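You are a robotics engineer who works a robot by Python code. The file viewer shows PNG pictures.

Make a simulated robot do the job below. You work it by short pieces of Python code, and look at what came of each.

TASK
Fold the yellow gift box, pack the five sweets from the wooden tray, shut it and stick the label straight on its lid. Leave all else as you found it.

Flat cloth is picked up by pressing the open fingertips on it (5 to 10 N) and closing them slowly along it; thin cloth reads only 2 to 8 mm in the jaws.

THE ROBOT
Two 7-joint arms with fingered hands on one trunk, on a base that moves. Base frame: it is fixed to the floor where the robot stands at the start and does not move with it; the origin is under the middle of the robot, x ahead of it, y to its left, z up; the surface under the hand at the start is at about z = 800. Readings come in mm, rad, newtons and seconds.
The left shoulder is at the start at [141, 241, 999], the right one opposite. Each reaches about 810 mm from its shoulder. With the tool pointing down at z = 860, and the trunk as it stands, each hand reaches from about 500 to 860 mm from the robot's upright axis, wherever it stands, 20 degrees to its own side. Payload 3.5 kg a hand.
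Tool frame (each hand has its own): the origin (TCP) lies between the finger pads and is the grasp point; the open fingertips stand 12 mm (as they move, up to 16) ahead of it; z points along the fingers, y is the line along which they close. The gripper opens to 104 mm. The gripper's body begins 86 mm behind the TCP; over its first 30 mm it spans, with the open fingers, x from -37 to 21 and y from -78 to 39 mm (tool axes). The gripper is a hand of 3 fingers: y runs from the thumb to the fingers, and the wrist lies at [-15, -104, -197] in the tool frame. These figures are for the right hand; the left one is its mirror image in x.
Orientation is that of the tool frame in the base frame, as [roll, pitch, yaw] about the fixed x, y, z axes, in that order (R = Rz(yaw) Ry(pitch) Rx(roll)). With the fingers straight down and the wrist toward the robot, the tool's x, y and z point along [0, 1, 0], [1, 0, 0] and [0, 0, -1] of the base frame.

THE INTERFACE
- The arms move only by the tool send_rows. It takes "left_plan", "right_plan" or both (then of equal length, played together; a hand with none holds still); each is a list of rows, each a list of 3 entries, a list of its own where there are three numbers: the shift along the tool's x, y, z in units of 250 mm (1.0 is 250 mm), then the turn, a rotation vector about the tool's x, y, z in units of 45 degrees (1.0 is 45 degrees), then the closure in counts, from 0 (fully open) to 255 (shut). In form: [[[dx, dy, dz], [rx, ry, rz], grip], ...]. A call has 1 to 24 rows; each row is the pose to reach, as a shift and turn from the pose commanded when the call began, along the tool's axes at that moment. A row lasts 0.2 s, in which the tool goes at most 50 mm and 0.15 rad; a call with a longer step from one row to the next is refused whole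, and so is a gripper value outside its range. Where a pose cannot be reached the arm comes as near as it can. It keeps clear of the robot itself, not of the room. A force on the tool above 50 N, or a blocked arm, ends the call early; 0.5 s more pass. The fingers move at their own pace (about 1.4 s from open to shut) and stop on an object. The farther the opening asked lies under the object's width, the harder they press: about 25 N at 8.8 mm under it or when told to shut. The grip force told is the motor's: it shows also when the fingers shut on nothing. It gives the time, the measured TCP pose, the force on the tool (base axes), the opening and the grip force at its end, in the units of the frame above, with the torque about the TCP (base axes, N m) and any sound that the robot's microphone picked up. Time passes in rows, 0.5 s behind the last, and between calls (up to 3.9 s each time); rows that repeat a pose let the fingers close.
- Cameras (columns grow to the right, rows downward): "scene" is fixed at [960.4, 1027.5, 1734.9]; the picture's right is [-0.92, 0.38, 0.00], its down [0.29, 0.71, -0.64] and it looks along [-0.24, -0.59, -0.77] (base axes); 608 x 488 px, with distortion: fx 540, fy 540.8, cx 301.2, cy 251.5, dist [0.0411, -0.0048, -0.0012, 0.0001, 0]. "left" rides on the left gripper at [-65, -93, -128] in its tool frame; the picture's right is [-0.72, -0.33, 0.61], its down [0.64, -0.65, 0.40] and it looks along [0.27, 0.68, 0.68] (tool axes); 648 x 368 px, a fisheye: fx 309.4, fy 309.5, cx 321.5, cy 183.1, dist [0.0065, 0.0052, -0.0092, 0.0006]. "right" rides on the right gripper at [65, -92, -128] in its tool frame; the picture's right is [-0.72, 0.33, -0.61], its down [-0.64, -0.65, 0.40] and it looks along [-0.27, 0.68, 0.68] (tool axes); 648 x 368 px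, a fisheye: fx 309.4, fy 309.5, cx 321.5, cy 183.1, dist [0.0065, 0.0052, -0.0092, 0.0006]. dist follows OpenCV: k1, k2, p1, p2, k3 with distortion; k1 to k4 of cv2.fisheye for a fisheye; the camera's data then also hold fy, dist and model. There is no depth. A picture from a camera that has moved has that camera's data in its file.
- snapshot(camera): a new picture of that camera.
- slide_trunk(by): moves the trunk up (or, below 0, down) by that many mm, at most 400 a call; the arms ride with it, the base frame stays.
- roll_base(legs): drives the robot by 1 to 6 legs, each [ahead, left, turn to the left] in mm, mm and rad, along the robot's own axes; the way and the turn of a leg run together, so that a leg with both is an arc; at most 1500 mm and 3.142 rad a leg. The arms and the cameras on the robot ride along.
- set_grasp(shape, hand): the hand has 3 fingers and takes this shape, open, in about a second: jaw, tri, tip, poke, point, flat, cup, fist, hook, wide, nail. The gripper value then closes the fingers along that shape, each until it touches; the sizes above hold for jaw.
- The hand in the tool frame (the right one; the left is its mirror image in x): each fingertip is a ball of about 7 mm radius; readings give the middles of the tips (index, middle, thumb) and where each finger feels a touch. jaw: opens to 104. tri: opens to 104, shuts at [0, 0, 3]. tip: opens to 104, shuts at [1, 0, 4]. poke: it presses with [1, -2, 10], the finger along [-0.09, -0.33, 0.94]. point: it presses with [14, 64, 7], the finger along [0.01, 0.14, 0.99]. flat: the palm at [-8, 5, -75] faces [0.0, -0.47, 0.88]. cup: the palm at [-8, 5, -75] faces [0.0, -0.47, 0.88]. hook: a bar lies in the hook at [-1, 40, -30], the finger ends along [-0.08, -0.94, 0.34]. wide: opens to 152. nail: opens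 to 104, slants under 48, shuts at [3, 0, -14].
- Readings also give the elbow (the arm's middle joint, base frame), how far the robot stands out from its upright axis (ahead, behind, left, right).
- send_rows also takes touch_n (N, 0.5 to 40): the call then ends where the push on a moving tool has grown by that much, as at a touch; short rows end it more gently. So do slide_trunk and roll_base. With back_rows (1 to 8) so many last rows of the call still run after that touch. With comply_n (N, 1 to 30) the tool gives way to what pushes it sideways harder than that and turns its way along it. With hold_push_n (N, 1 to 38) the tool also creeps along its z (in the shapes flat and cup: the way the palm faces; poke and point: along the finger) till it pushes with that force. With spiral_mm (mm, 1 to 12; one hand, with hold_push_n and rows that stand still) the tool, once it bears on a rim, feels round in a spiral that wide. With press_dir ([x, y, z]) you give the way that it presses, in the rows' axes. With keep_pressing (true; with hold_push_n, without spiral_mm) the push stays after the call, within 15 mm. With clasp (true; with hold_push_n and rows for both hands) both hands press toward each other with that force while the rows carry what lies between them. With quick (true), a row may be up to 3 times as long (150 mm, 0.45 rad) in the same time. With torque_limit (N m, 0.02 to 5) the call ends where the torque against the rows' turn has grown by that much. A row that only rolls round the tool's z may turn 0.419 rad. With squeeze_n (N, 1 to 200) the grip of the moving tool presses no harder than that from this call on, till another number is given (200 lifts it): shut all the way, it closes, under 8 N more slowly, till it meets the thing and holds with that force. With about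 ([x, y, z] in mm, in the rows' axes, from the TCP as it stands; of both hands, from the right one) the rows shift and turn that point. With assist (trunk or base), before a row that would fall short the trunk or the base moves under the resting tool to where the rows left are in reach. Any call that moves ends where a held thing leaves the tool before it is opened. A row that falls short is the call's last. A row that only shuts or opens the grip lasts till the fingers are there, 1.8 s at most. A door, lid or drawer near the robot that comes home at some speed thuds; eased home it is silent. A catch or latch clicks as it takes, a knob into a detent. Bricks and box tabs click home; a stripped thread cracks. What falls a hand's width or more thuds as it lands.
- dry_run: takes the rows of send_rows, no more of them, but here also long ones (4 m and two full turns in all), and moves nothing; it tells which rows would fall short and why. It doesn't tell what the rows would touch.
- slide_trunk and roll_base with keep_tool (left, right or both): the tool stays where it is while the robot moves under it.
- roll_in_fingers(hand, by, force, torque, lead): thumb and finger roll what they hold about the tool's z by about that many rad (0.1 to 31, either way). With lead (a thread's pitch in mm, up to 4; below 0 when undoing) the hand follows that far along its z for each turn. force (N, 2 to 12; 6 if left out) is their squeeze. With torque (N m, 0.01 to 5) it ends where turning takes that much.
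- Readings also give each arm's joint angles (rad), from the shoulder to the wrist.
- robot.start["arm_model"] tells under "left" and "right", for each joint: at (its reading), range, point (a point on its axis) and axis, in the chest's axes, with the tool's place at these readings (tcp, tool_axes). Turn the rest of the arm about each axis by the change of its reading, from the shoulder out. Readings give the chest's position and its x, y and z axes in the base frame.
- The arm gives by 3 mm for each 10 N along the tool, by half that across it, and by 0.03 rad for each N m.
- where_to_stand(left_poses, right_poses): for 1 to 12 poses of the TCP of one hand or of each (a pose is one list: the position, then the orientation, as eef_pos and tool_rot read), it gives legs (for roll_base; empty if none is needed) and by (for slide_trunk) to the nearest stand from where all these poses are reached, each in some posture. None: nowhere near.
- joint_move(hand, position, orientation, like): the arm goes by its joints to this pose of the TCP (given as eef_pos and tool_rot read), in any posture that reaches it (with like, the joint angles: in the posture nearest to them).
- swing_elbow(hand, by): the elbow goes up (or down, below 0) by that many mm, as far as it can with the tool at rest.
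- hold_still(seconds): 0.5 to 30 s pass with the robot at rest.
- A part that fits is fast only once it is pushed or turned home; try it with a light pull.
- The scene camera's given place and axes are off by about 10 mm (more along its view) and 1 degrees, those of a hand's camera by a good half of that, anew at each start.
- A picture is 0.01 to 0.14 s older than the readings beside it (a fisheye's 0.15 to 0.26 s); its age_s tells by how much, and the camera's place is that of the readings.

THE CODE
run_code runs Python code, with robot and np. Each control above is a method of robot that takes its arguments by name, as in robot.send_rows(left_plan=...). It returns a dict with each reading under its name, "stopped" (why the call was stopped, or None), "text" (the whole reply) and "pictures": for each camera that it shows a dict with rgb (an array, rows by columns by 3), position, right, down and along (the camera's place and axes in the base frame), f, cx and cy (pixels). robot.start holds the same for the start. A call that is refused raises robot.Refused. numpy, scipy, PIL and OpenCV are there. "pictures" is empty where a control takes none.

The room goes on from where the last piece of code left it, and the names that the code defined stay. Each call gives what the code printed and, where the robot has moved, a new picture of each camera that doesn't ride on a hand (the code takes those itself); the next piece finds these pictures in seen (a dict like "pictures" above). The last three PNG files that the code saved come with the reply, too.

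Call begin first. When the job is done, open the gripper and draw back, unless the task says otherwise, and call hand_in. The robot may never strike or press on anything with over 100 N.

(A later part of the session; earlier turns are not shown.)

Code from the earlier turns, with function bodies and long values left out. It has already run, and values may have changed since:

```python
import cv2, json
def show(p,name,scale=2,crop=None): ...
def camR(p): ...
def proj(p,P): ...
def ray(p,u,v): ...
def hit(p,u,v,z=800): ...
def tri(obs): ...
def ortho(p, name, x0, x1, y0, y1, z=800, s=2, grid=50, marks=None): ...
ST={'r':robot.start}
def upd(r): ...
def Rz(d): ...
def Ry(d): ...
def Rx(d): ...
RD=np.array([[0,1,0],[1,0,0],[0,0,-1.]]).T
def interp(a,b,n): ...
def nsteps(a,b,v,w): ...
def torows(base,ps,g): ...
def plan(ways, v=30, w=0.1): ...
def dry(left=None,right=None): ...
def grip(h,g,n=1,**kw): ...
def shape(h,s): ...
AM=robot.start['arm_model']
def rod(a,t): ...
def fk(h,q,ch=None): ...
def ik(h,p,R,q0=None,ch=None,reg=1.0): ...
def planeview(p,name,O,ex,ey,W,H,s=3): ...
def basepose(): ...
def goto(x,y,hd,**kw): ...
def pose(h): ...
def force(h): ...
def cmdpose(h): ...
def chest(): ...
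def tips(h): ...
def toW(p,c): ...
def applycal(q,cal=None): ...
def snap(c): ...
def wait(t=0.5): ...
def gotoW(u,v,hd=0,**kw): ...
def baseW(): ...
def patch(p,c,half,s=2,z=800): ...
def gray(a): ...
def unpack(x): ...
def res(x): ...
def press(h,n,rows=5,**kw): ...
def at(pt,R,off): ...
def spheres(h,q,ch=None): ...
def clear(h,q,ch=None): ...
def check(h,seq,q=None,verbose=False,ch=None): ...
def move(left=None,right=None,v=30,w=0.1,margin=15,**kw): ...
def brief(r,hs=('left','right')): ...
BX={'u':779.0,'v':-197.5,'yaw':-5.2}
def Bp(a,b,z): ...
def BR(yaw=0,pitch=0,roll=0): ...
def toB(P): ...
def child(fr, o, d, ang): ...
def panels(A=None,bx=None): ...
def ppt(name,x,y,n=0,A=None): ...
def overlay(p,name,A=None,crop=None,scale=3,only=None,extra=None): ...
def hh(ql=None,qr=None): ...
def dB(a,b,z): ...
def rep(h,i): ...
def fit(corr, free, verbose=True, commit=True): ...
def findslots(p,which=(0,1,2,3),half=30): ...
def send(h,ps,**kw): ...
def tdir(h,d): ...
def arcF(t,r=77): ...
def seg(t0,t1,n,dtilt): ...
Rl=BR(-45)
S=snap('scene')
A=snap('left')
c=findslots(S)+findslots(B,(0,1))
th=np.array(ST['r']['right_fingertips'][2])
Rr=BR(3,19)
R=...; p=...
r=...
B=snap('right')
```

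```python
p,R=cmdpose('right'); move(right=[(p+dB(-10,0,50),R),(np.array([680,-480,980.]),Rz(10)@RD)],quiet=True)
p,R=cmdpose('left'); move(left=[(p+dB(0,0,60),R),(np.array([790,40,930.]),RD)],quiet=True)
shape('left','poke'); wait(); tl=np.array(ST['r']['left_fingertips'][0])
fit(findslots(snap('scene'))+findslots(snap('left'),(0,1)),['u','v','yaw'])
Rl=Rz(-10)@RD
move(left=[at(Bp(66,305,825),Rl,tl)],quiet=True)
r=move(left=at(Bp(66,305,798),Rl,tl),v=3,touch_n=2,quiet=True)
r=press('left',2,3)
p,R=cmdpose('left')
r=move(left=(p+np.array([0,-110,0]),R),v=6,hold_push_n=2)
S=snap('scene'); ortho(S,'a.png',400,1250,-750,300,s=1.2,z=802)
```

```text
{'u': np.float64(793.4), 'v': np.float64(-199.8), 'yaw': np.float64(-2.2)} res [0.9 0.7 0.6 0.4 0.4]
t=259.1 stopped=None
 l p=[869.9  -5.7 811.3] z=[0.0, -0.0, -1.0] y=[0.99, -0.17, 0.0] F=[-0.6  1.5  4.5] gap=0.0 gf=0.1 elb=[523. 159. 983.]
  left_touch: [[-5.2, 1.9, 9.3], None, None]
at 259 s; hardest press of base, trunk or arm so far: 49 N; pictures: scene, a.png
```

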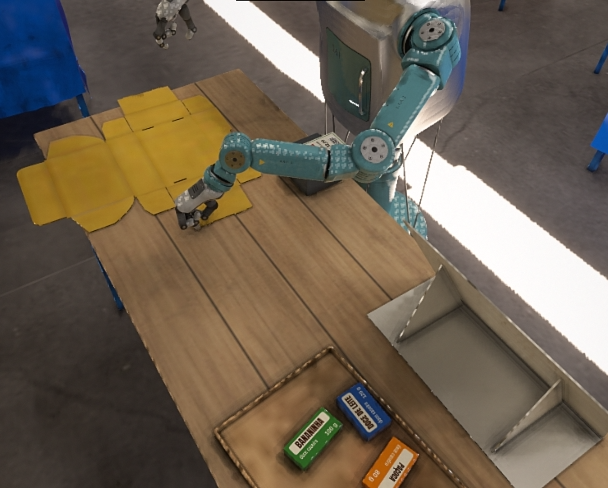

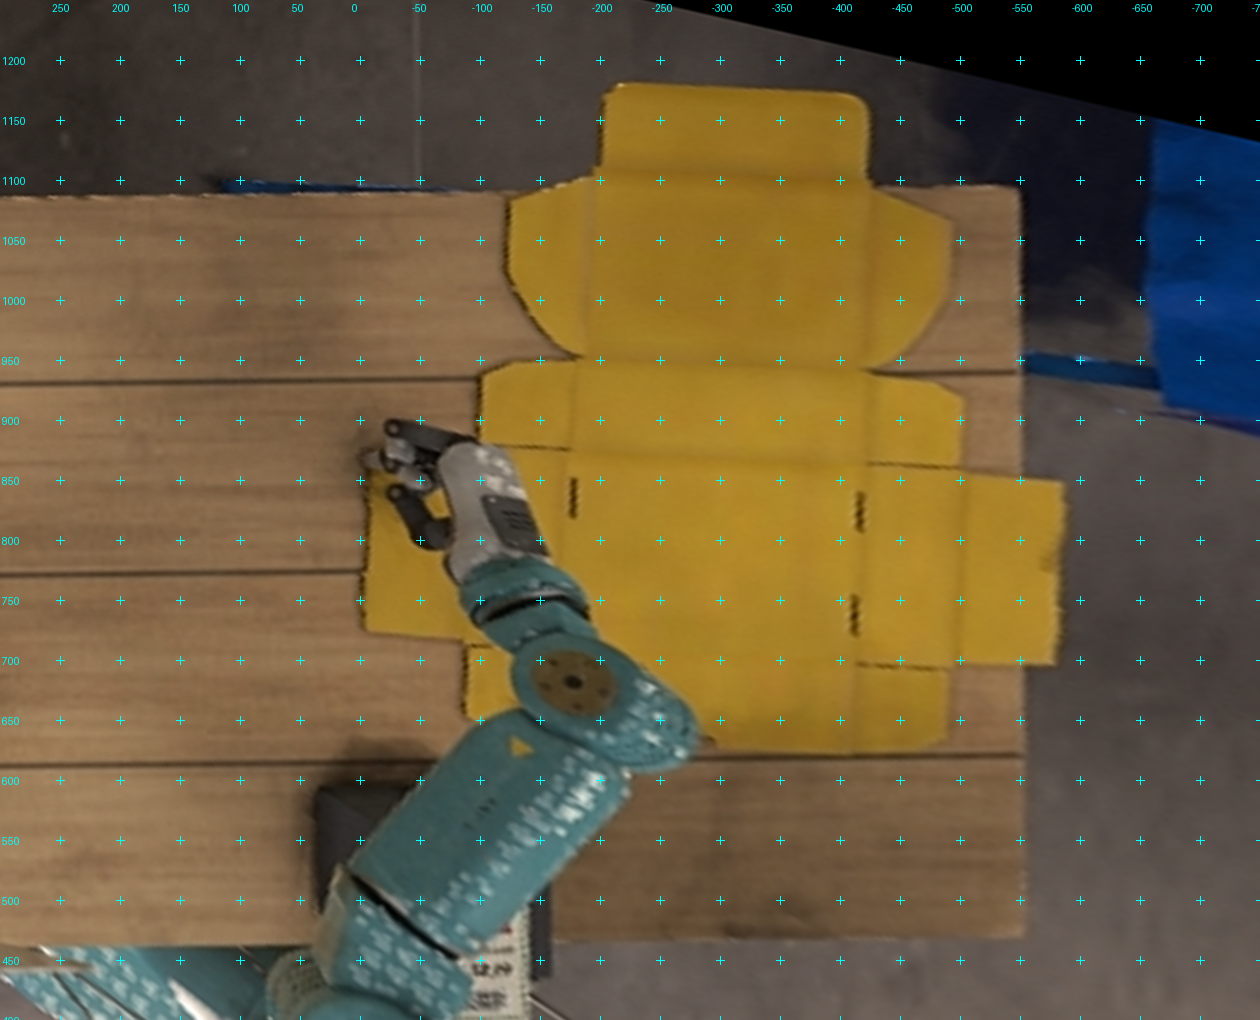

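```python
p,R=cmdpose('left'); move(left=[(p+[0,8,0],R),(p+[0,15,60],R),(np.array([800,60,950.]),R)],quiet=True)
gotoW(168,-400); print(baseW())
BX.update(u=785,v=-295,yaw=-3); wait()
fit(findslots(snap('scene'))+findslots(snap('left'),(0,1)),['u','v','yaw'])
move(left=[at(Bp(52,305,860),Rl,tl),at(Bp(52,305,822),Rl,tl)],quiet=True)
r=move(left=at(Bp(52,305,798),Rl,tl),v=3,touch_n=2,quiet=True)
r=press('left',2,3)
p,R=cmdpose('left')
r=move(left=(p+np.array([0,-125,0]),R),v=6,hold_push_n=2)
S=snap('scene'); ortho(S,'a.png',400,1250,-750,300,s=1.2,z=802)
```

```text
[241.1, -367.7, 0.178] None
[ 172.2 -404.6   -0. ]
{'u': np.float64(786.5), 'v': np.float64(-291.9), 'yaw': np.float64(-2.8)} res [0.7 0.7 0.9 0.4 0.3]
t=273.6 stopped=None
 l p=[ 850.  -110.7  806.7] z=[0.0, -0.0, -1.0] y=[0.99, -0.17, 0.0] F=[-1.1  0.1  2.8] gap=0.0 gf=0.0 elb=[483.   8. 977.]
  left_touch: [[-6.9, -7.9, 7.5], None, None]
at 274 s; hardest press of base, trunk or arm so far: 49 N; pictures: scene, a.png
```

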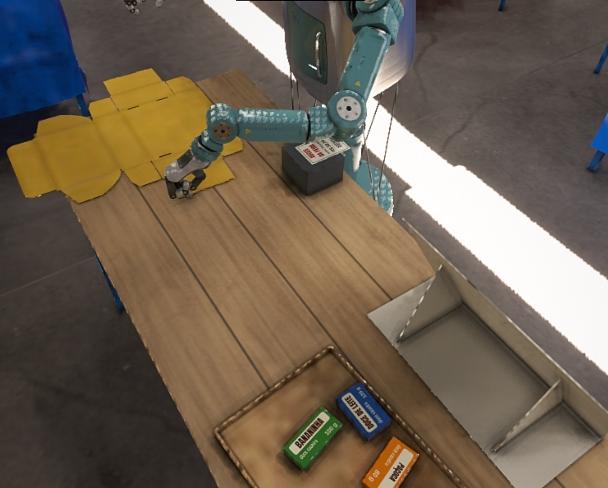

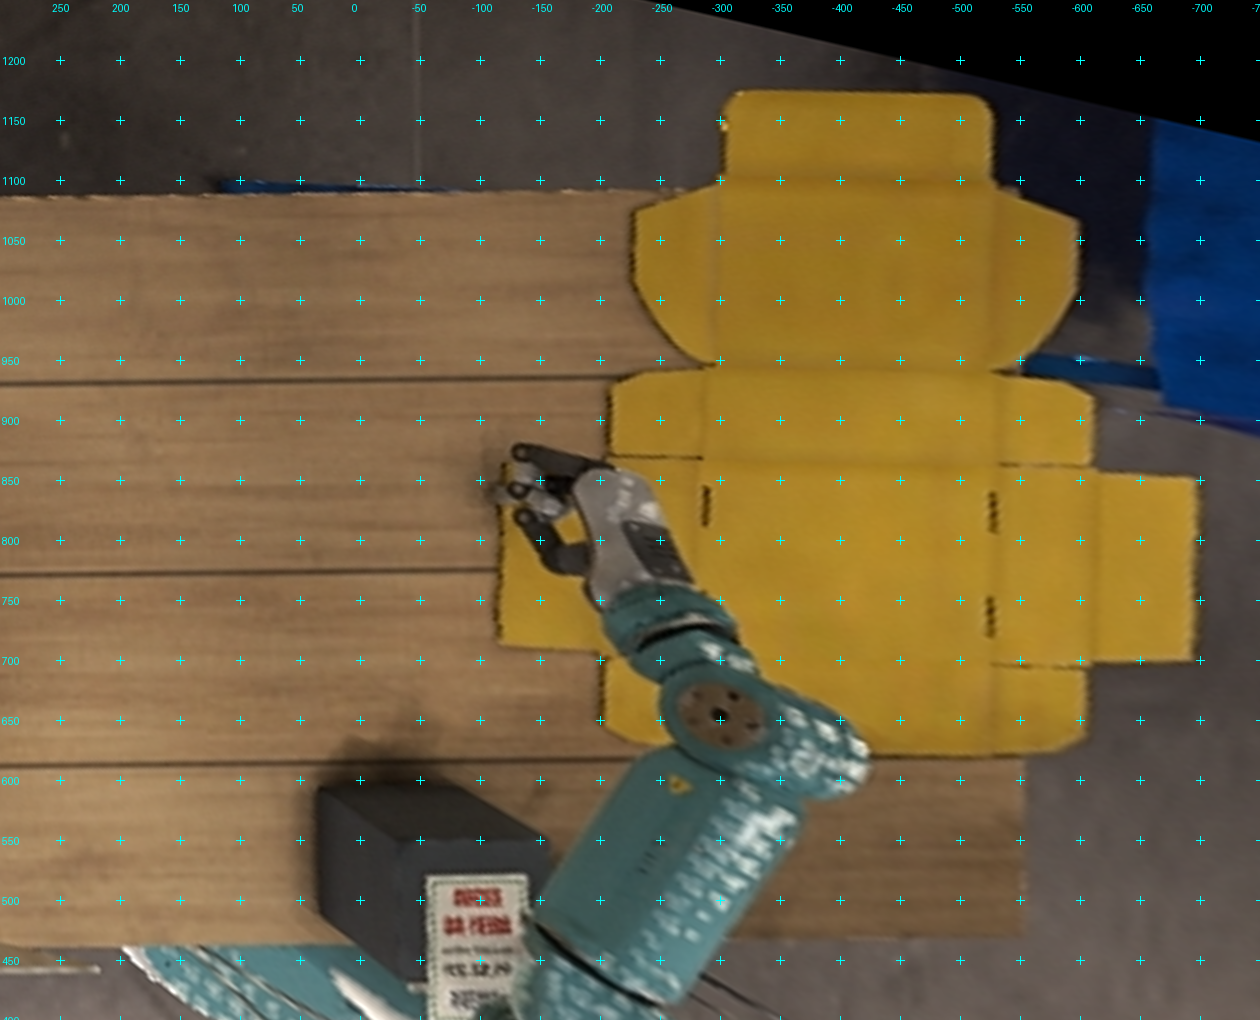

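```python
p,R=cmdpose('left'); move(left=[(p+[0,8,0],R),(p+[0,15,60],R),(np.array([780,-170,980.]),RD)],quiet=True)
BX.update(u=783,v=-406,yaw=-1.2); wait(); S=snap('scene'); A=snap('left')
fit(findslots(S)+findslots(A,(0,1)),['u','v','yaw'])
def frame(z,y):
    z=np.asarray(z,float); z=z/np.linalg.norm(z); y=np.asarray(y,float); y=y-z*(y@z); y/=np.linalg.norm(y); return np.array([np.cross(y,z),y,z]).T
def lidpose(t,r=177,b=-166,sw=0,tilt=0):
    # rotate about back crease by t; sw: swing of the approach within the panel plane
    R0_=Rx(tilt)@frame([np.sin(np.radians(sw)),np.cos(np.radians(sw)),0],[0,0,-1])
    Rr=Ry(-t); P=np.array([83,0,801.])+Rr@np.array([r,b,0])
    return Bp(*P),Rz(BX['yaw'])@Rr@R0_
rng=np.random.default_rng(0)
def multi_ik(h,p,R,ch=None,n=10):
    rg=np.array(AM[h]['range']); out=[]
    for i in range(n):
        q0=rg[:,0]+(rg[:,1]-rg[:,0])*rng.uniform(.15,.85,7) if i else None
        q,e,ea=ik(h,p,R,q0,ch,reg=0.3)
        if e<2 and ea<1: out.append(q)
    return out
def margin(h,q):
    rg=np.array(AM[h]['range']); return np.min(np.minimum(q-rg[:,0],rg[:,1]-q))
c0=chest(); print(c0[0])
for du,dv in((0,0),(60,0),(60,-100)):
  ch=(c0[0]+[du,dv,0],c0[1])
  for sw in (0,30,50):
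    sols=multi_ik('right',*lidpose(65,sw=sw),ch=ch,n=5)
    best=None
    for q in sols:
        e=0;qs=[]
        for ts in (range(65,-1,-13),range(65,140,14)):
            qq=q
            for t in ts: qq,e1,e2=ik('right',*lidpose(t,sw=sw),qq,ch); e=max(e,e1,3*e2)
            qs.append(qq)
        if best is None or e<best[0]: best=(e,qs)
    print(du,dv,sw,len(sols),best and (round(best[0],1),np.round(best[1],1).tolist()))
```

```text
{'u': np.float64(783.1), 'v': np.float64(-405.6), 'yaw': np.float64(-1.3)} res [0.4 0.2 0.6 0.4 0.2 0.3]
[ 248.8 -404.9 1106.9]
0 0 0 0 None
0 0 30 5 (np.float64(66.6), [[1.4, 0.1, -0.7, 0.2, 1.6, -0.8, 1.8], [1.0, 0.2, 0.0, 0.4, 2.4, -1.8, -0.9]])
0 0 50 5 (np.float64(43.9), [[1.4, 0.1, -0.9, 0.2, 1.7, -0.6, 2.1], [1.1, 0.1, -0.1, 0.2, 2.7, -2.0, -0.7]])
60 0 0 4 (np.float64(70.6), [[1.4, 0.2, -0.4, 0.2, -1.8, 1.2, -1.7], [0.3, 0.1, 0.3, 2.0, -1.6, 1.2, -3.0]])
60 0 30 5 (np.float64(29.1), [[1.4, 0.2, -0.8, 0.2, 1.7, -0.9, 1.7], [0.6, 0.1, 0.1, 1.0, 2.4, -1.6, -0.6]])
60 0 50 4 (np.float64(0.8), [[1.4, 0.2, -1.4, 0.2, 2.3, -0.6, 1.9], [0.9, 0.0, 0.2, 0.5, 2.5, -2.0, -0.6]])
60 -100 0 5 (np.float64(68.6), [[1.4, 0.1, -0.5, 0.2, -1.7, 1.1, -1.6], [0.8, 0.8, -1.1, 1.7, -2.6, -0.7, -1.9]])
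60 -100 30 4 (np.float64(27.9), [[1.4, 0.0, -0.8, 0.2, 1.7, -0.8, 1.8], [0.6, -0.1, 0.1, 1.1, 2.3, -1.5, -0.7]])
60 -100 50 5 (np.float64(1.7), [[1.4, -0.0, -0.6, 0.2, 1.3, -0.6, 2.1], [1.1, 0.1, -1.3, 0.4, 0.6, 1.9, 2.0]])
at 277 s; hardest press of base, trunk or arm so far: 49 N; pictures: scene
```

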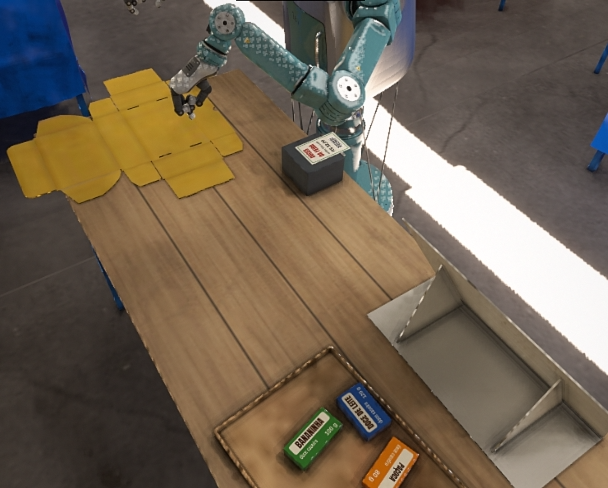

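```python
shape('right','poke'); wait(); tr=np.array(ST['r']['right_fingertips'][0]); tl=np.array(ST['r']['left_fingertips'][0])
Rl=Rz(-5)@RD; Rr=Rz(5)@RD
move(left=[at(Bp(98,245,860),Rl,tl),at(Bp(98,245,822),Rl,tl)],right=[at(Bp(98,-245,860),Rr,tr),at(Bp(98,-245,799),Rr,tr)],v=25)
r=move(left=at(Bp(98,245,798),Rl,tl),v=3,touch_n=2,quiet=True); r=press('left',1.5,3); rep('left',0); rep('right',0)
pl,Rl=cmdpose('left'); pr,Rr=cmdpose('right')
r=move(left=(pl+[-70,0,0],Rl),right=(pr+[-72,0,0],Rr),v=5); rep('left',0); rep('right',0)
S=snap('scene'); ortho(S,'a.png',400,1250,-750,300,s=1.2,z=802); show(snap('right'),'right.png',2)
```

```text
t=282.6 stopped=None
 l p=[ 886.2 -162.7  826.1] z=[0.0, -0.0, -1.0] y=[1.0, -0.09, 0.0] F=[ 0.1 -0.1 -0.4] gap=0.0 gf=0.1 elb=[523. -45. 989.]
 r p=[ 873.9 -652.2  802.5] z=[0.0, 0.0, -1.0] y=[1.0, 0.09, 0.0] F=[ 0.5  0.7 -0.1] gap=0.0 gf=0.1 elb=[ 517. -789. 1006.]
tip [ 97.9 245.4 806.2] F [0.  0.1 2. ] touch0 [100.9 242.8 800. ]
tip [  95.1 -242.4  799.8] F [ 0.7 -1.   0.4]
t=288.9 stopped=None
 l p=[ 814.7 -159.6  813.4] z=[0.01, -0.0, -1.0] y=[1.0, -0.09, 0.01] F=[1.2 0.8 4.2] gap=0.0 gf=0.1 elb=[475.   6. 960.]
 r p=[ 801.8 -652.6  802. ] z=[0.0, 0.0, -1.0] y=[1.0, 0.09, 0.0] F=[ 0.6  0.5 -0.3] gap=0.0 gf=0.0 elb=[ 476. -843. 1002.]
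  left_touch: [[-2.1, 2.7, 9.4], None, None]
  right_touch: [[4.5, -6.4, 3.0], None, None]
tip [ 29.  244.4 809.6] F [1.1 0.8 4.2] touch0 [ 28.9 244.3 804. ]
tip [  22.8 -244.   798.8] F [ 0.6  0.5 -0.3] touch0 [  17.3 -242.8  799. ]
at 289 s; hardest press of base, trunk or arm so far: 49 N; pictures: scene, a.png, right.png
```

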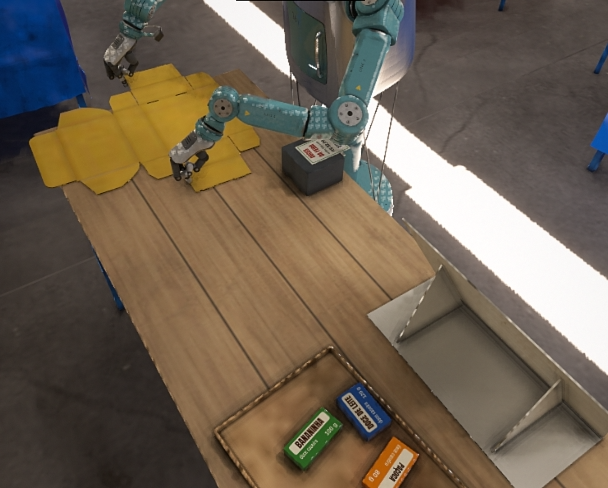

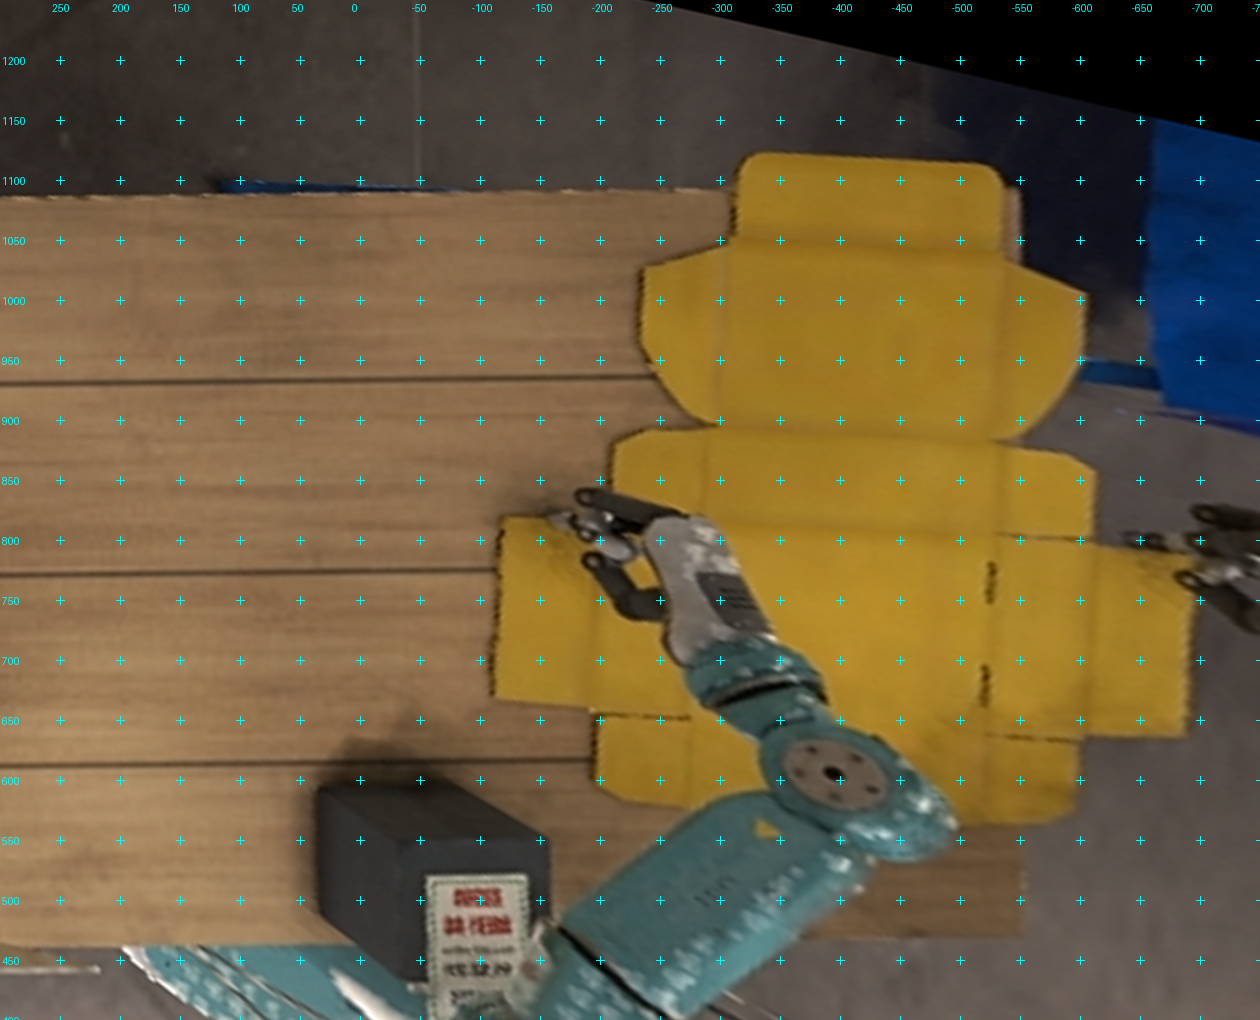

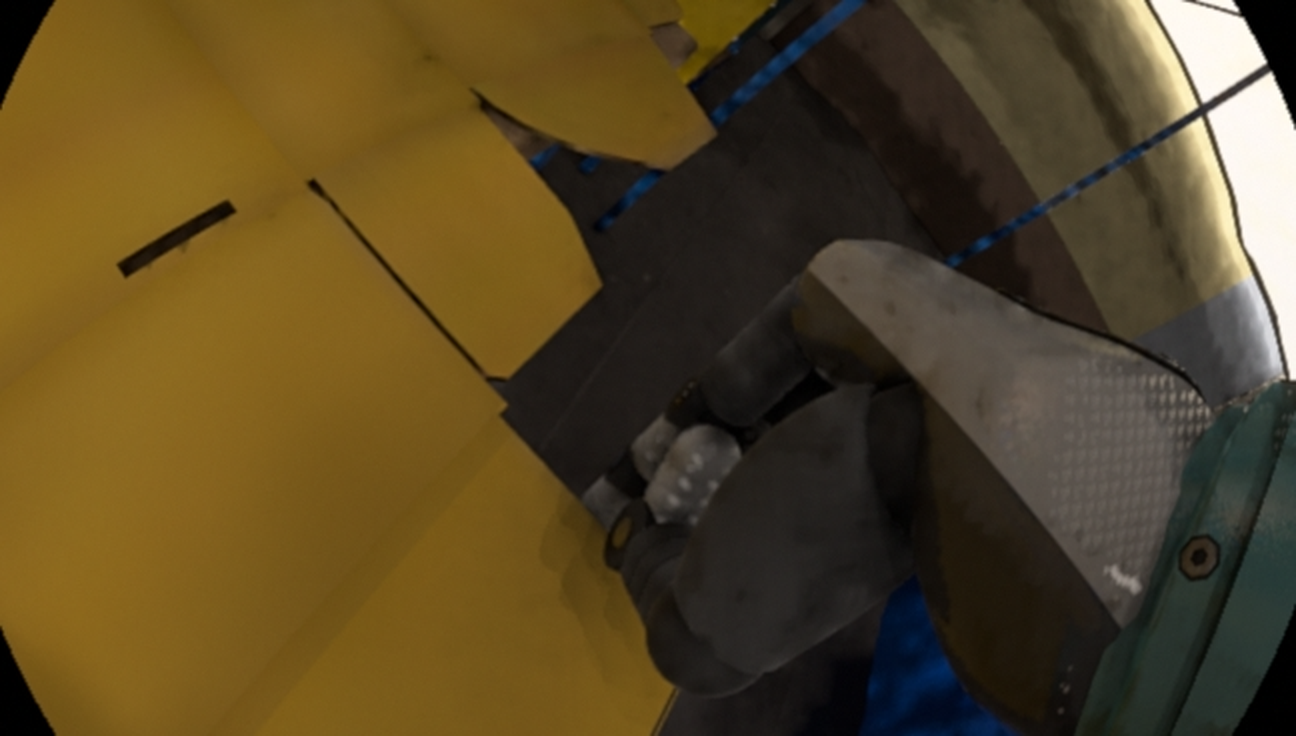

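```python
pl,Rl=cmdpose('left'); move(left=[(pl+[3,0,8],Rl),(pl+[18,0,8],Rl)],quiet=True)
r=upd(robot.swing_elbow(hand='left',by=70)); brief(r,['left'])
pl,Rl=cmdpose('left'); r=move(left=(pl+[0,0,-20],Rl),v=2,touch_n=2,quiet=True); r=press('left',1.5,3); rep('left',0)
pl,Rl=cmdpose('left'); r=move(left=(pl+[-25,0,0],Rl),v=4,hold_push_n=2,quiet=True); rep('left',0)
pl,Rl=cmdpose('left'); pr,Rr=cmdpose('right')
r=move(left=(pl+[-65,0,0],Rl),right=(pr+[-65,0,0],Rr),v=5); rep('left',0); rep('right',0)
S=snap('scene'); ortho(S,'a.png',400,1250,-750,300,s=1.2,z=802)
```

```text
t=291.1 stopped=None
 l p=[ 833.7 -159.8  818.2] z=[0.0, -0.0, -1.0] y=[1.0, -0.09, 0.0] F=[0.2 0.5 0.3] gap=0.0 gf=0.0 elb=[ 497.   21. 1032.]
tip [ 43.7 246.2 807.7] F [-0.4  0.6  0.4] touch0 [ 47.7 243.5 799.8]
tip [ 22.9 245.  808.2] F [ 0.5 -0.1  0.5] touch0 [ 22.9 242.9 802.3]
t=298.4 stopped=None
 l p=[ 744.7 -159.2  812.5] z=[0.0, -0.0, -1.0] y=[1.0, -0.09, 0.0] F=[-0.4  0.4  1.6] gap=0.0 gf=0.0 elb=[ 448.   71. 1030.]
 r p=[ 737.2 -653.9  803.7] z=[0.0, 0.0, -1.0] y=[1.0, 0.09, 0.0] F=[ 0.4 -0.2  0.3] gap=0.0 gf=0.1 elb=[ 435. -876. 1002.]
  left_touch: [[0.3, 0.6, 8.8], None, None]
tip [-43.7 243.5 809.9] F [-0.4  0.4  1.6] touch0 [-43.1 245.7 803.7]
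tip [ -41.8 -246.7  800.5] F [ 0.4 -0.2  0.3]
at 298 s; hardest press of base, trunk or arm so far: 49 N; pictures: scene, a.png
```

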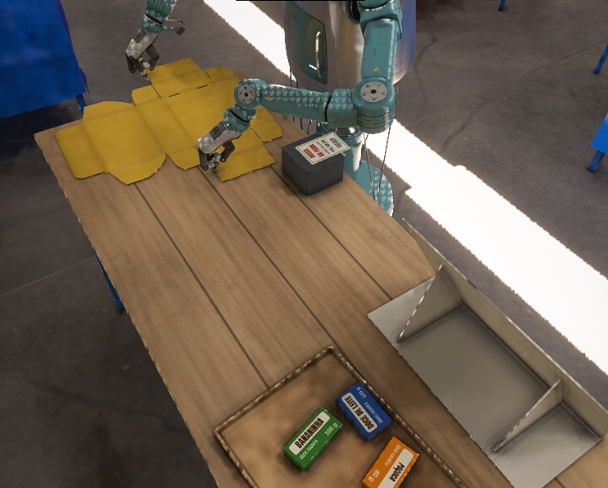

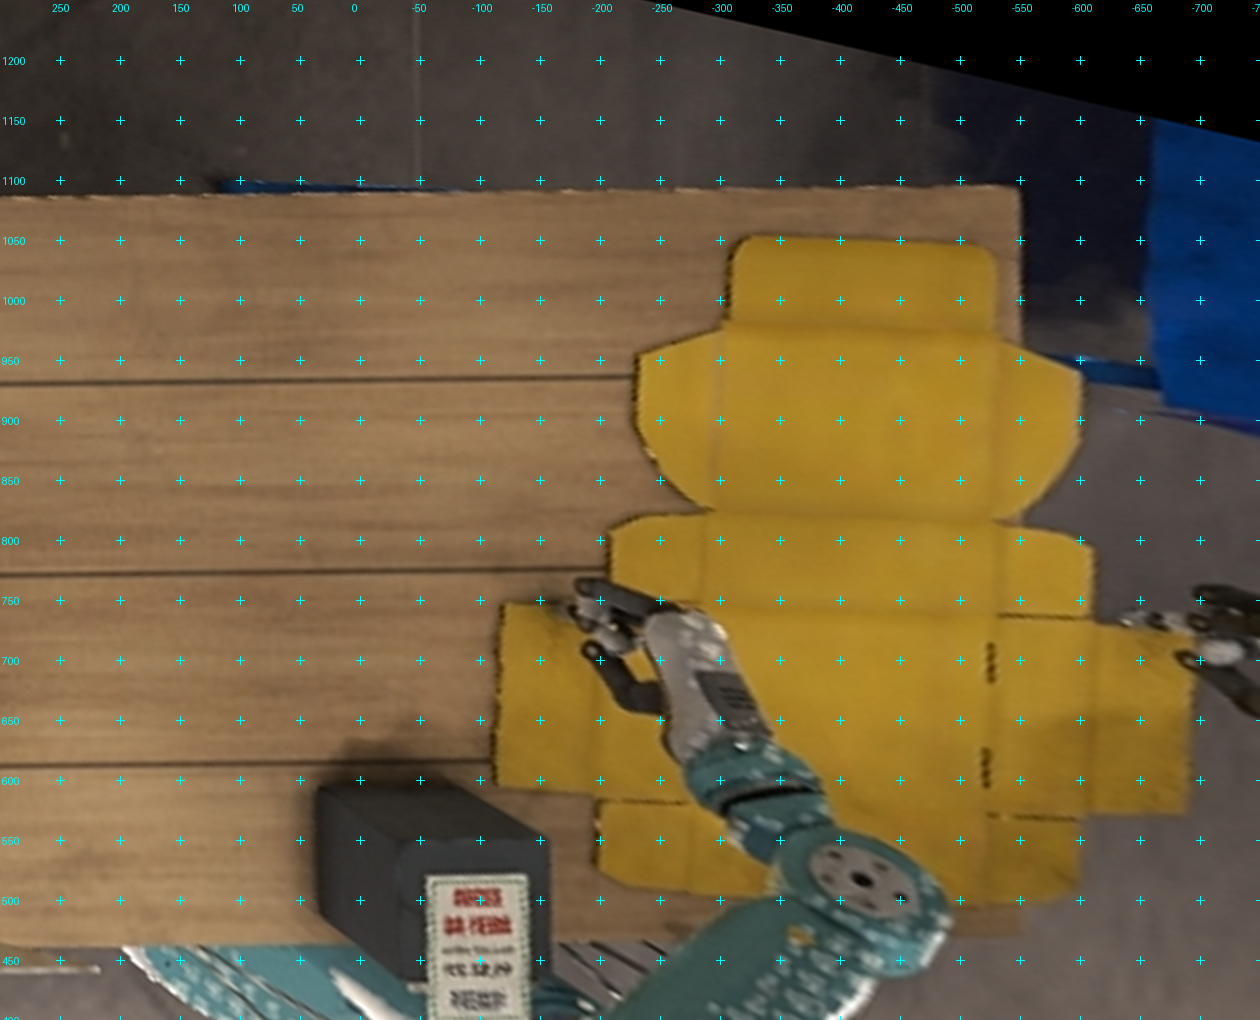

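```python
pl,Rl=cmdpose('left'); move(left=[(pl+[3,0,8],Rl),(pl+[20,0,8],Rl)],quiet=True)
pl,Rl=cmdpose('left'); r=move(left=(pl+[0,0,-20],Rl),v=2,touch_n=2,quiet=True); r=press('left',1.5,3); rep('left',0)
pl,Rl=cmdpose('left'); r=move(left=(pl+[-21,0,0],Rl),v=4,hold_push_n=2,quiet=True); rep('left',0)
for i in range(2):
    pl,Rl=cmdpose('left'); pr,Rr=cmdpose('right')
    r=move(left=(pl+[-33,0,-1],Rl),right=(pr+[-33,0,-.5],Rr),v=5,quiet=True); rep('left',0); rep('right',0)
pl,Rl=cmdpose('left'); pr,Rr=cmdpose('right')
move(left=[(pl+[10,0,8],Rl),(pl+[15,0,130],Rl)],right=[(pr+[15,0,2],Rr),(pr+[25,0,140],Rr)],v=25)
gotoW(90,-430); print(baseW()); BX.update(u=594,v=-403,yaw=-2)
wait(); S=snap('scene'); ortho(S,'a.png',350,1150,-750,100,s=1.4,z=802); A=snap('left'); B=snap('right')
fit(findslots(S)+findslots(A)+findslots(B),['u','v','yaw'])
```

```text
tip [-25.  242.2 809.4] F [-0.2 -0.3  2.1] touch0 [-22.2 239.1 800.9]
tip [-46.2 242.8 809. ] F [1.2 0.7 3.4] touch0 [-46.4 241.3 803. ]
tip [-77.1 242.6 809.6] F [2.8 0.1 4.6] touch0 [-76.9 239.4 800.5]
tip [ -75.7 -247.3  799.6] F [ 0.4 -0.1  0.6]
tip [-119.4  240.1  808.1] F [-0.5 -0.5  3.7] touch0 [-118.8  238.2  802.1]
tip [-108.7 -247.   797.9] F [ 0.2  0.1 -0.5]
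t=309.4 stopped=None
 l p=[ 693.1 -158.1  936.1] z=[-0.0, 0.0, -1.0] y=[1.0, -0.09, -0.0] F=[-0.8 -0.2 -0.5] gap=0.0 gf=0.1 elb=[ 430.   88. 1076.]
 r p=[ 695.2 -653.3  941.7] z=[0.0, 0.0, -1.0] y=[1.0, 0.09, 0.0] F=[ 0.8  0.5 -0.3] gap=0.0 gf=0.1 elb=[ 434. -894. 1054.]
[163.4, -413.6, 0.175] None
[  87.6 -436.    -0.2]
{'u': np.float64(587.9), 'v': np.float64(-405.2), 'yaw': np.float64(-1.0)} res [0.1 0.1 0.7 0.5 0.2 0.1 0.6 0.4 0.3]
at 311 s; hardest press of base, trunk or arm so far: 49 N; pictures: scene, a.png
```

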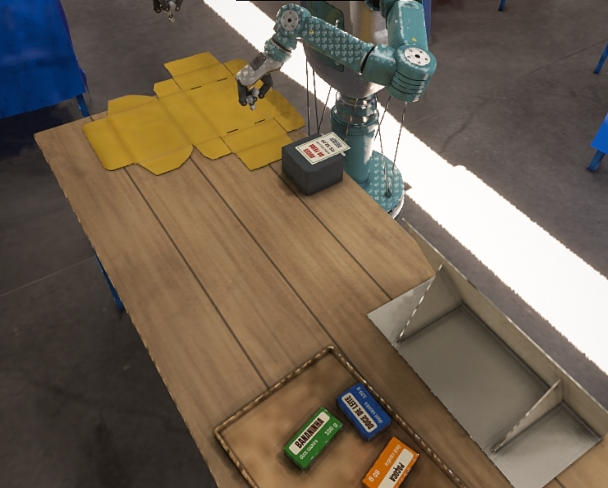

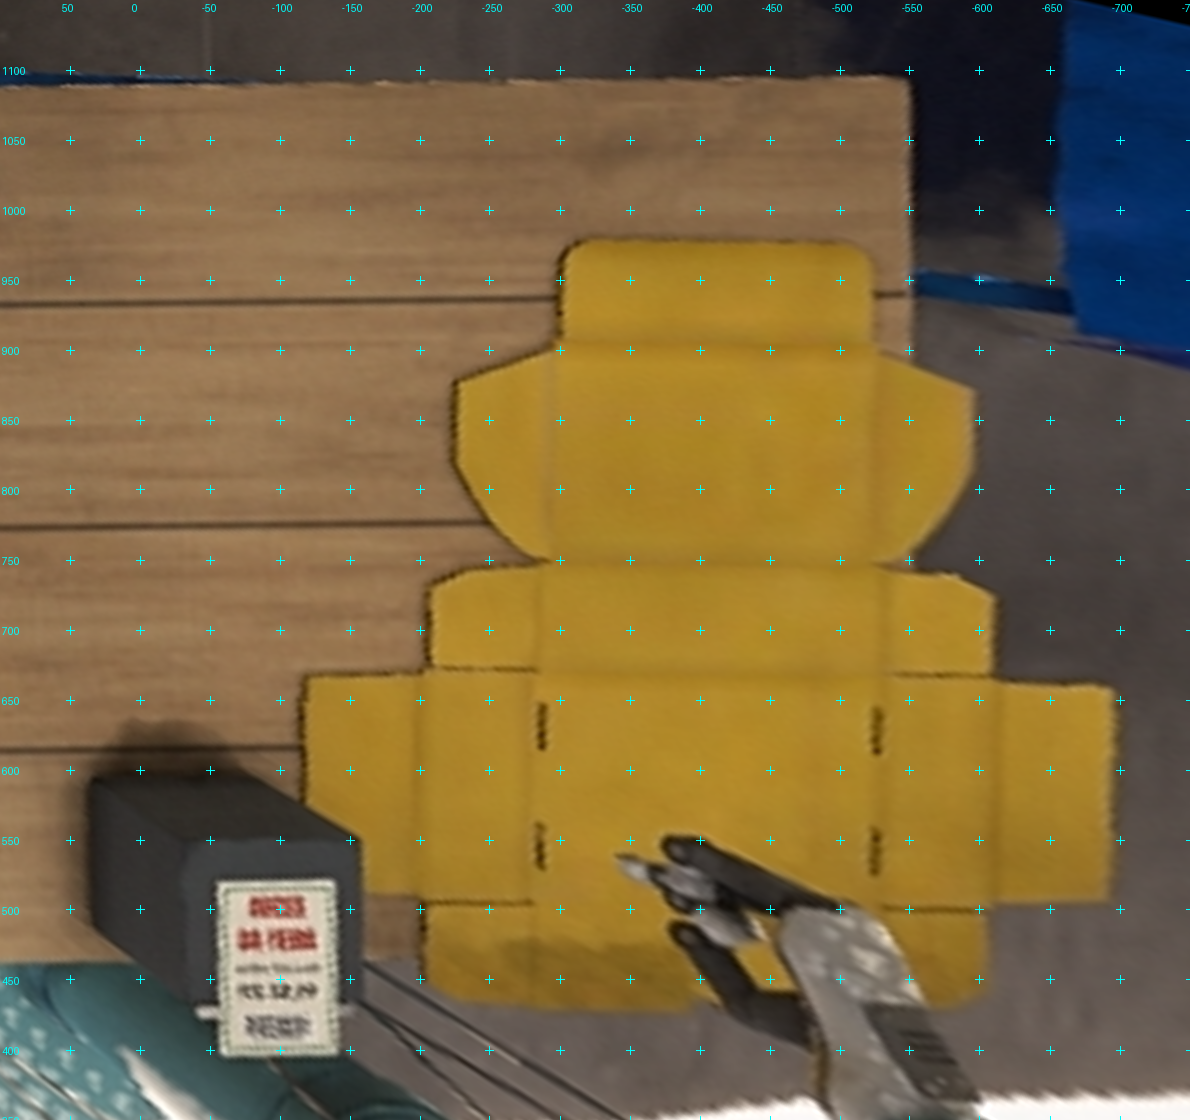

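```python
c0=chest(); print(c0[0])
for du,dv in((0,0),(60,-60),(0,-120)):
  ch=(c0[0]+[du,dv,0],c0[1])
  check('left',[(Bp(-45,30,815),BR(-50))],ch=ch,verbose=True)
  for sw in (15,30,45):
    sols=multi_ik('right',*lidpose(65,sw=sw),ch=ch,n=6)
    res_=[]
    for q in sols:
        e=0;qs=[];m=9
        for ts in (range(65,-1,-13),range(65,140,14)):
            qq=q
            for t in ts: qq,e1,e2=ik('right',*lidpose(t,sw=sw),qq,ch); e=max(e,e1,3*e2); m=min(m,margin('right',qq))
            qs.append(qq)
        res_.append((round(e,1),-round(m,2),np.round(qs,1).tolist()))
    print(du,dv,sw,sorted(res_)[:2])
```

```text
[ 169.2 -432.  1107.7]
left clear 74 upper/disp err 0.0 q [1.35, 0.72, -1.41, 2.15, 0.89, -1.08, 0.58] elbow [ 413.7  -14.4 1003.6]
0 0 15 [(np.float64(21.4), np.float64(-0.16), [[1.4, 0.2, -0.9, 0.2, 1.9, -1.1, 1.5], [0.3, 0.2, 0.1, 1.6, 2.4, -1.3, -0.7]]), (np.float64(21.4), np.float64(-0.16), [[1.4, 0.2, -0.7, 0.2, 1.7, -1.1, 1.5], [0.3, 0.1, 0.2, 1.6, 2.3, -1.3, -0.6]])]
0 0 30 [(np.float64(0.0), np.float64(-0.34), [[1.3, 0.2, -0.9, 0.4, 1.8, -1.0, 1.7], [0.4, 0.1, 0.1, 1.3, 2.4, -1.5, -0.6]]), (np.float64(0.0), np.float64(-0.34), [[1.4, 0.3, -1.4, 0.4, 2.3, -0.9, 1.7], [0.4, 0.1, 0.0, 1.3, 2.5, -1.5, -0.7]])]
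0 0 45 [(np.float64(0.0), np.float64(-0.34), [[1.1, 0.4, -0.9, 0.9, 1.4, -0.7, 2.4], [0.9, 0.5, -1.2, 1.1, 0.5, 1.7, 1.9]]), (np.float64(0.0), np.float64(-0.22), [[1.0, 0.2, -0.3, 0.9, 1.0, -1.0, 2.3], [0.5, -0.1, 0.2, 1.1, 2.4, -1.8, -0.5]])]
left clear 79 palm/table err 0.0 q [1.28, 1.0, -1.41, 2.42, 0.84, -1.04, 0.6] elbow [ 415.4  -13.8 1016.1]
60 -60 15 [(np.float64(0.0), np.float64(-0.52), [[1.3, 0.4, -1.1, 0.7, 2.0, -1.0, 1.8], [0.8, 0.9, -1.3, 1.8, 0.6, 1.0, 1.2]]), (np.float64(0.0), np.float64(-0.44), [[1.2, 0.3, -0.7, 0.7, 1.6, -1.2, 1.8], [0.1, 0.0, 0.0, 1.8, 2.2, -1.2, -0.7]])]
60 -60 30 [(np.float64(0.0), np.float64(-0.32), [[0.9, 0.3, -0.5, 1.1, 1.2, -1.0, 2.2], [0.2, -0.1, 0.1, 1.6, 2.3, -1.5, -0.6]]), (np.float64(0.0), np.float64(-0.25), [[0.9, 0.1, -0.2, 1.1, 1.0, -1.2, 2.2], [0.2, -0.2, 0.2, 1.6, 2.2, -1.5, -0.6]])]
60 -60 45 [(np.float64(0.0), np.float64(-0.46), [[0.7, 0.1, -0.3, 1.4, 0.7, -1.0, 2.5], [0.7, 0.5, -1.1, 1.4, 0.3, 1.5, 1.7]]), (np.float64(0.0), np.float64(-0.45), [[0.7, 0.1, -0.3, 1.4, 0.7, -1.0, 2.5], [0.7, 0.5, -1.1, 1.4, 0.3, 1.5, 1.8]])]
left clear 79 palm/table err 0.0 q [1.3, 1.11, -1.35, 2.2, 1.13, -0.89, 0.23] elbow [ 332.   -53.3 1034.8]
0 -120 15 [(np.float64(20.4), np.float64(-0.16), [[1.4, 0.0, -1.1, 0.2, -1.2, 1.0, -1.5], [1.0, 0.7, -1.4, 1.6, -2.4, -1.0, -2.0]]), (np.float64(20.5), np.float64(-0.16), [[1.4, -0.0, -0.7, 0.2, 1.6, -1.0, 1.6], [0.3, -0.0, -0.1, 1.6, 2.2, -1.1, -0.8]])]
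0 -120 30 [(np.float64(0.0), np.float64(-0.27), [[1.3, 0.0, -0.6, 0.4, 1.3, -0.9, 1.9], [0.4, -0.1, -0.0, 1.3, 2.3, -1.4, -0.8]]), (np.float64(0.0), np.float64(-0.26), [[1.3, -0.0, -0.5, 0.4, 1.3, -0.9, 1.9], [0.4, -0.1, -0.0, 1.3, 2.2, -1.4, -0.7]])]
0 -120 45 [(np.float64(0.0), np.float64(-0.35), [[1.0, -0.1, -0.3, 0.9, 0.7, -0.9, 2.4], [0.9, 0.3, -1.2, 1.0, 0.4, 1.5, 1.8]]), (np.float64(0.0), np.float64(-0.33), [[1.7, 0.2, -2.2, 0.9, -0.1, 0.1, -1.1], [1.1, 0.3, -1.8, 1.0, -2.3, -1.7, -1.6]])]
at 311 s; hardest press of base, trunk or arm so far: 49 N; pictures: none, as the robot has not moved
```

```python
def polydist(c,fr,poly):
    O,X,Y,N=fr; d=c-O; x,y,n=d@X,d@Y,d@N
    s=cv2.pointPolygonTest(np.array(poly,np.float32),(float(x),float(y)),True)
    return np.hypot(max(-s,0),n)
def boxclear(h,q,A=None,ch=None):
    P=panels(A); return min((round(polydist(c,*P[k])-r),nm+'/'+k) for c,r,nm in spheres(h,q,ch) for k in P)
gotoW(145,-490); print(baseW())
shape('left','jaw'); grip('left',200)
shape('right','jaw'); grip('right',170); print(ST['r']['right_finger_gap'])
Rl=BR(-55)
move(left=[(Bp(-40,25,900),Rl),(Bp(-40,25,828),Rl)])
r=move(left=(Bp(-40,25,800),Rl),v=3,touch_n=3,quiet=True); r=press('left',15,8,keep_pressing=True); brief(r,['left'])
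P0,R0_=lidpose(0,sw=25); pre=P0-R0_[:,2]*70+[0,0,0]
seq=plan({'right':[(pre+[0,-20,110],R0_),(pre,R0_),(P0,R0_)]})['right']
w,e,q=check('right',seq,verbose=True); print(boxclear('right',q))
for t in range(0,140,15):
    q,e1,e2=ik('right',*lidpose(t,sw=25-25*t/135),q); print(t,round(e1),np.round(q,2),boxclear('right',q,{'K':t}),clear('right',q),boxclear('left',np.array(ST['r']['left_joint angles']),{'K':t}),hh(qr=q))
dry(right=[(pre+[0,-20,110],R0_),(pre,R0_),(P0,R0_)]+[lidpose(t,sw=25-25*t/135) for t in range(15,140,15)])
```

```text
[232.3, -454.3, 0.172] None
[ 148.2 -488.3   -0.3]
36.2
t=321.0 stopped=None
 l p=[ 549.2 -379.7  827.6] z=[0.0, 0.0, -1.0] y=[0.56, -0.83, 0.0] F=[-0.1  0.4  0.1] gap=21.8 gf=0.0 elb=[ 426.  -14. 1014.]
t=324.7 stopped=None
 l p=[ 547.4 -381.4  814.6] z=[0.01, -0.01, -1.0] y=[0.56, -0.83, 0.01] F=[-1.  -1.5 13.9] gap=22.7 gf=0.0 elb=[ 422.  -17. 1009.]
  left_mean force: [-0.85, 0.6, 14.09]
  left_still pressing with: 15
  left_touch: [[-9.8, 18.1, 12.2], None, [-2.7, -23.6, 12.5]]
right clear 79 palm/table err 0.0 q [1.08, 0.39, -0.78, 1.0, 1.54, -0.95, 2.11] elbow [ 476.7 -821.   931.6]
(43, 'palm/DR')
0 0 [ 1.1  0.4 -0.8  1.   1.5 -0.9  2.1] (43, 'palm/DR') (np.float64(79.37671013051887), 'palm/table') (78, 'palm/floor') (np.float64(335.4383484178824), 'palm/wrist')
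15 0 [ 1.   0.5 -0.7  1.2  1.5 -0.8  2. ] (44, 'palm/DR') (np.float64(92.32853811782948), 'palm/table') (78, 'palm/floor') (np.float64(328.07095148294826), 'palm/wrist')
30 0 [ 0.9  0.5 -0.7  1.4  1.5 -0.7  1.9] (45, 'palm/DR') (np.float64(111.53872633948683), 'palm/table') (78, 'palm/floor') (np.float64(319.08200966395026), 'palm/palm')
45 0 [ 0.9  0.6 -0.6  1.6  1.5 -0.6  1.7] (46, 'palm/DR') (np.float64(132.2239824100697), 'palm/table') (78, 'palm/floor') (np.float64(304.7944051823954), 'palm/palm')
60 0 [ 0.8  0.7 -0.6  1.8  1.5 -0.5  1.5] (47, 'palm/DR') (np.float64(150.17856219609283), 'palm/table') (78, 'palm/floor') (np.float64(288.9397828712494), 'palm/palm')
75 0 [ 0.6  0.7 -0.5  1.9  1.6 -0.4  1.2] (48, 'palm/DR') (np.float64(162.24571196243002), 'palm/table') (78, 'palm/floor') (np.float64(272.6598440851825), 'palm/palm')
90 0 [ 0.4  0.6 -0.3  2.   1.7 -0.4  0.7] (49, 'palm/DR') (np.float64(166.31923495013953), 'palm/table') (78, 'palm/floor') (np.float64(257.38318295691073), 'palm/palm')
105 0 [ 0.2  0.5 -0.2  2.1  1.9 -0.5  0.2] (49, 'palm/DR') (np.float64(161.36974462900457), 'palm/table') (61, 'wrist/LID') (np.float64(244.7622573074113), 'palm/palm')
120 0 [ 0.1  0.3 -0.1  2.1  2.  -0.8 -0.3] (50, 'palm/DR') (np.float64(147.60843330667282), 'palm/table') (-5, 'fore/T') (np.float64(236.50414358263998), 'palm/palm')
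135 0 [-0.   0.2  0.   2.   2.1 -1.  -0.7] (30, 'wrist/IR') (np.float64(126.84547037794098), 'palm/table') (-34, 'palm/LID') (np.float64(234.07811330600333), 'palm/palm')
every row is in reach
right fingertips at the last pose, as now bent (base frame): [[647.0, -458.0, 947.0], [659.0, -456.0, 935.0], [617.0, -463.0, 908.0]]
at 325 s; hardest press of base, trunk or arm so far: 49 N; pictures: scene
```

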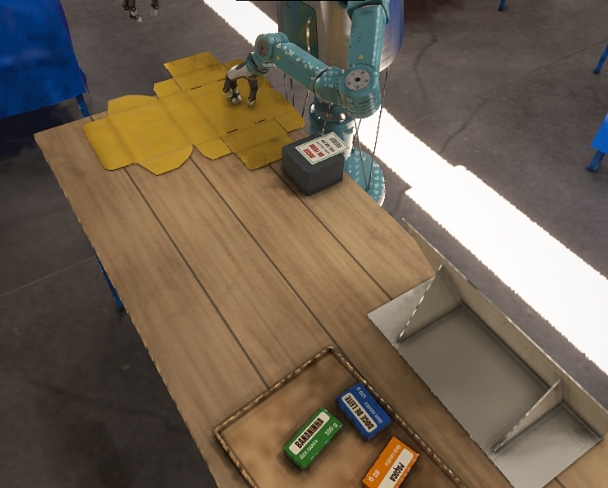

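```python
move(right=[(pre+[0,-20,110],R0_),(pre,R0_)],v=25,w=0.09)
wait(); B=snap('right'); overlay(B,'right.png',scale=2.2,only=['DR','LID','KR'],extra=[P0])
print(toB(tips('right')))
```

```text
t=332.8 stopped=None
 r p=[ 812.7 -637.1  800.1] z=[0.43, 0.9, -0.0] y=[-0.0, -0.0, -1.0] F=[-1.   1.1 -1.2] gap=36.2 gf=0.0 elb=[ 441. -870.  920.]
  left_still pressing with: 15
  left_touch: [[-10.1, 18.5, 12.9], None, [-4.1, -22.0, 12.7]]
[[ 235.7 -227.5  776.6]
 [ 220.7 -220.6  776.8]
 [ 229.9 -225.5  825.5]]
at 333 s; hardest press of base, trunk or arm so far: 49 N; pictures: scene, right.png
```

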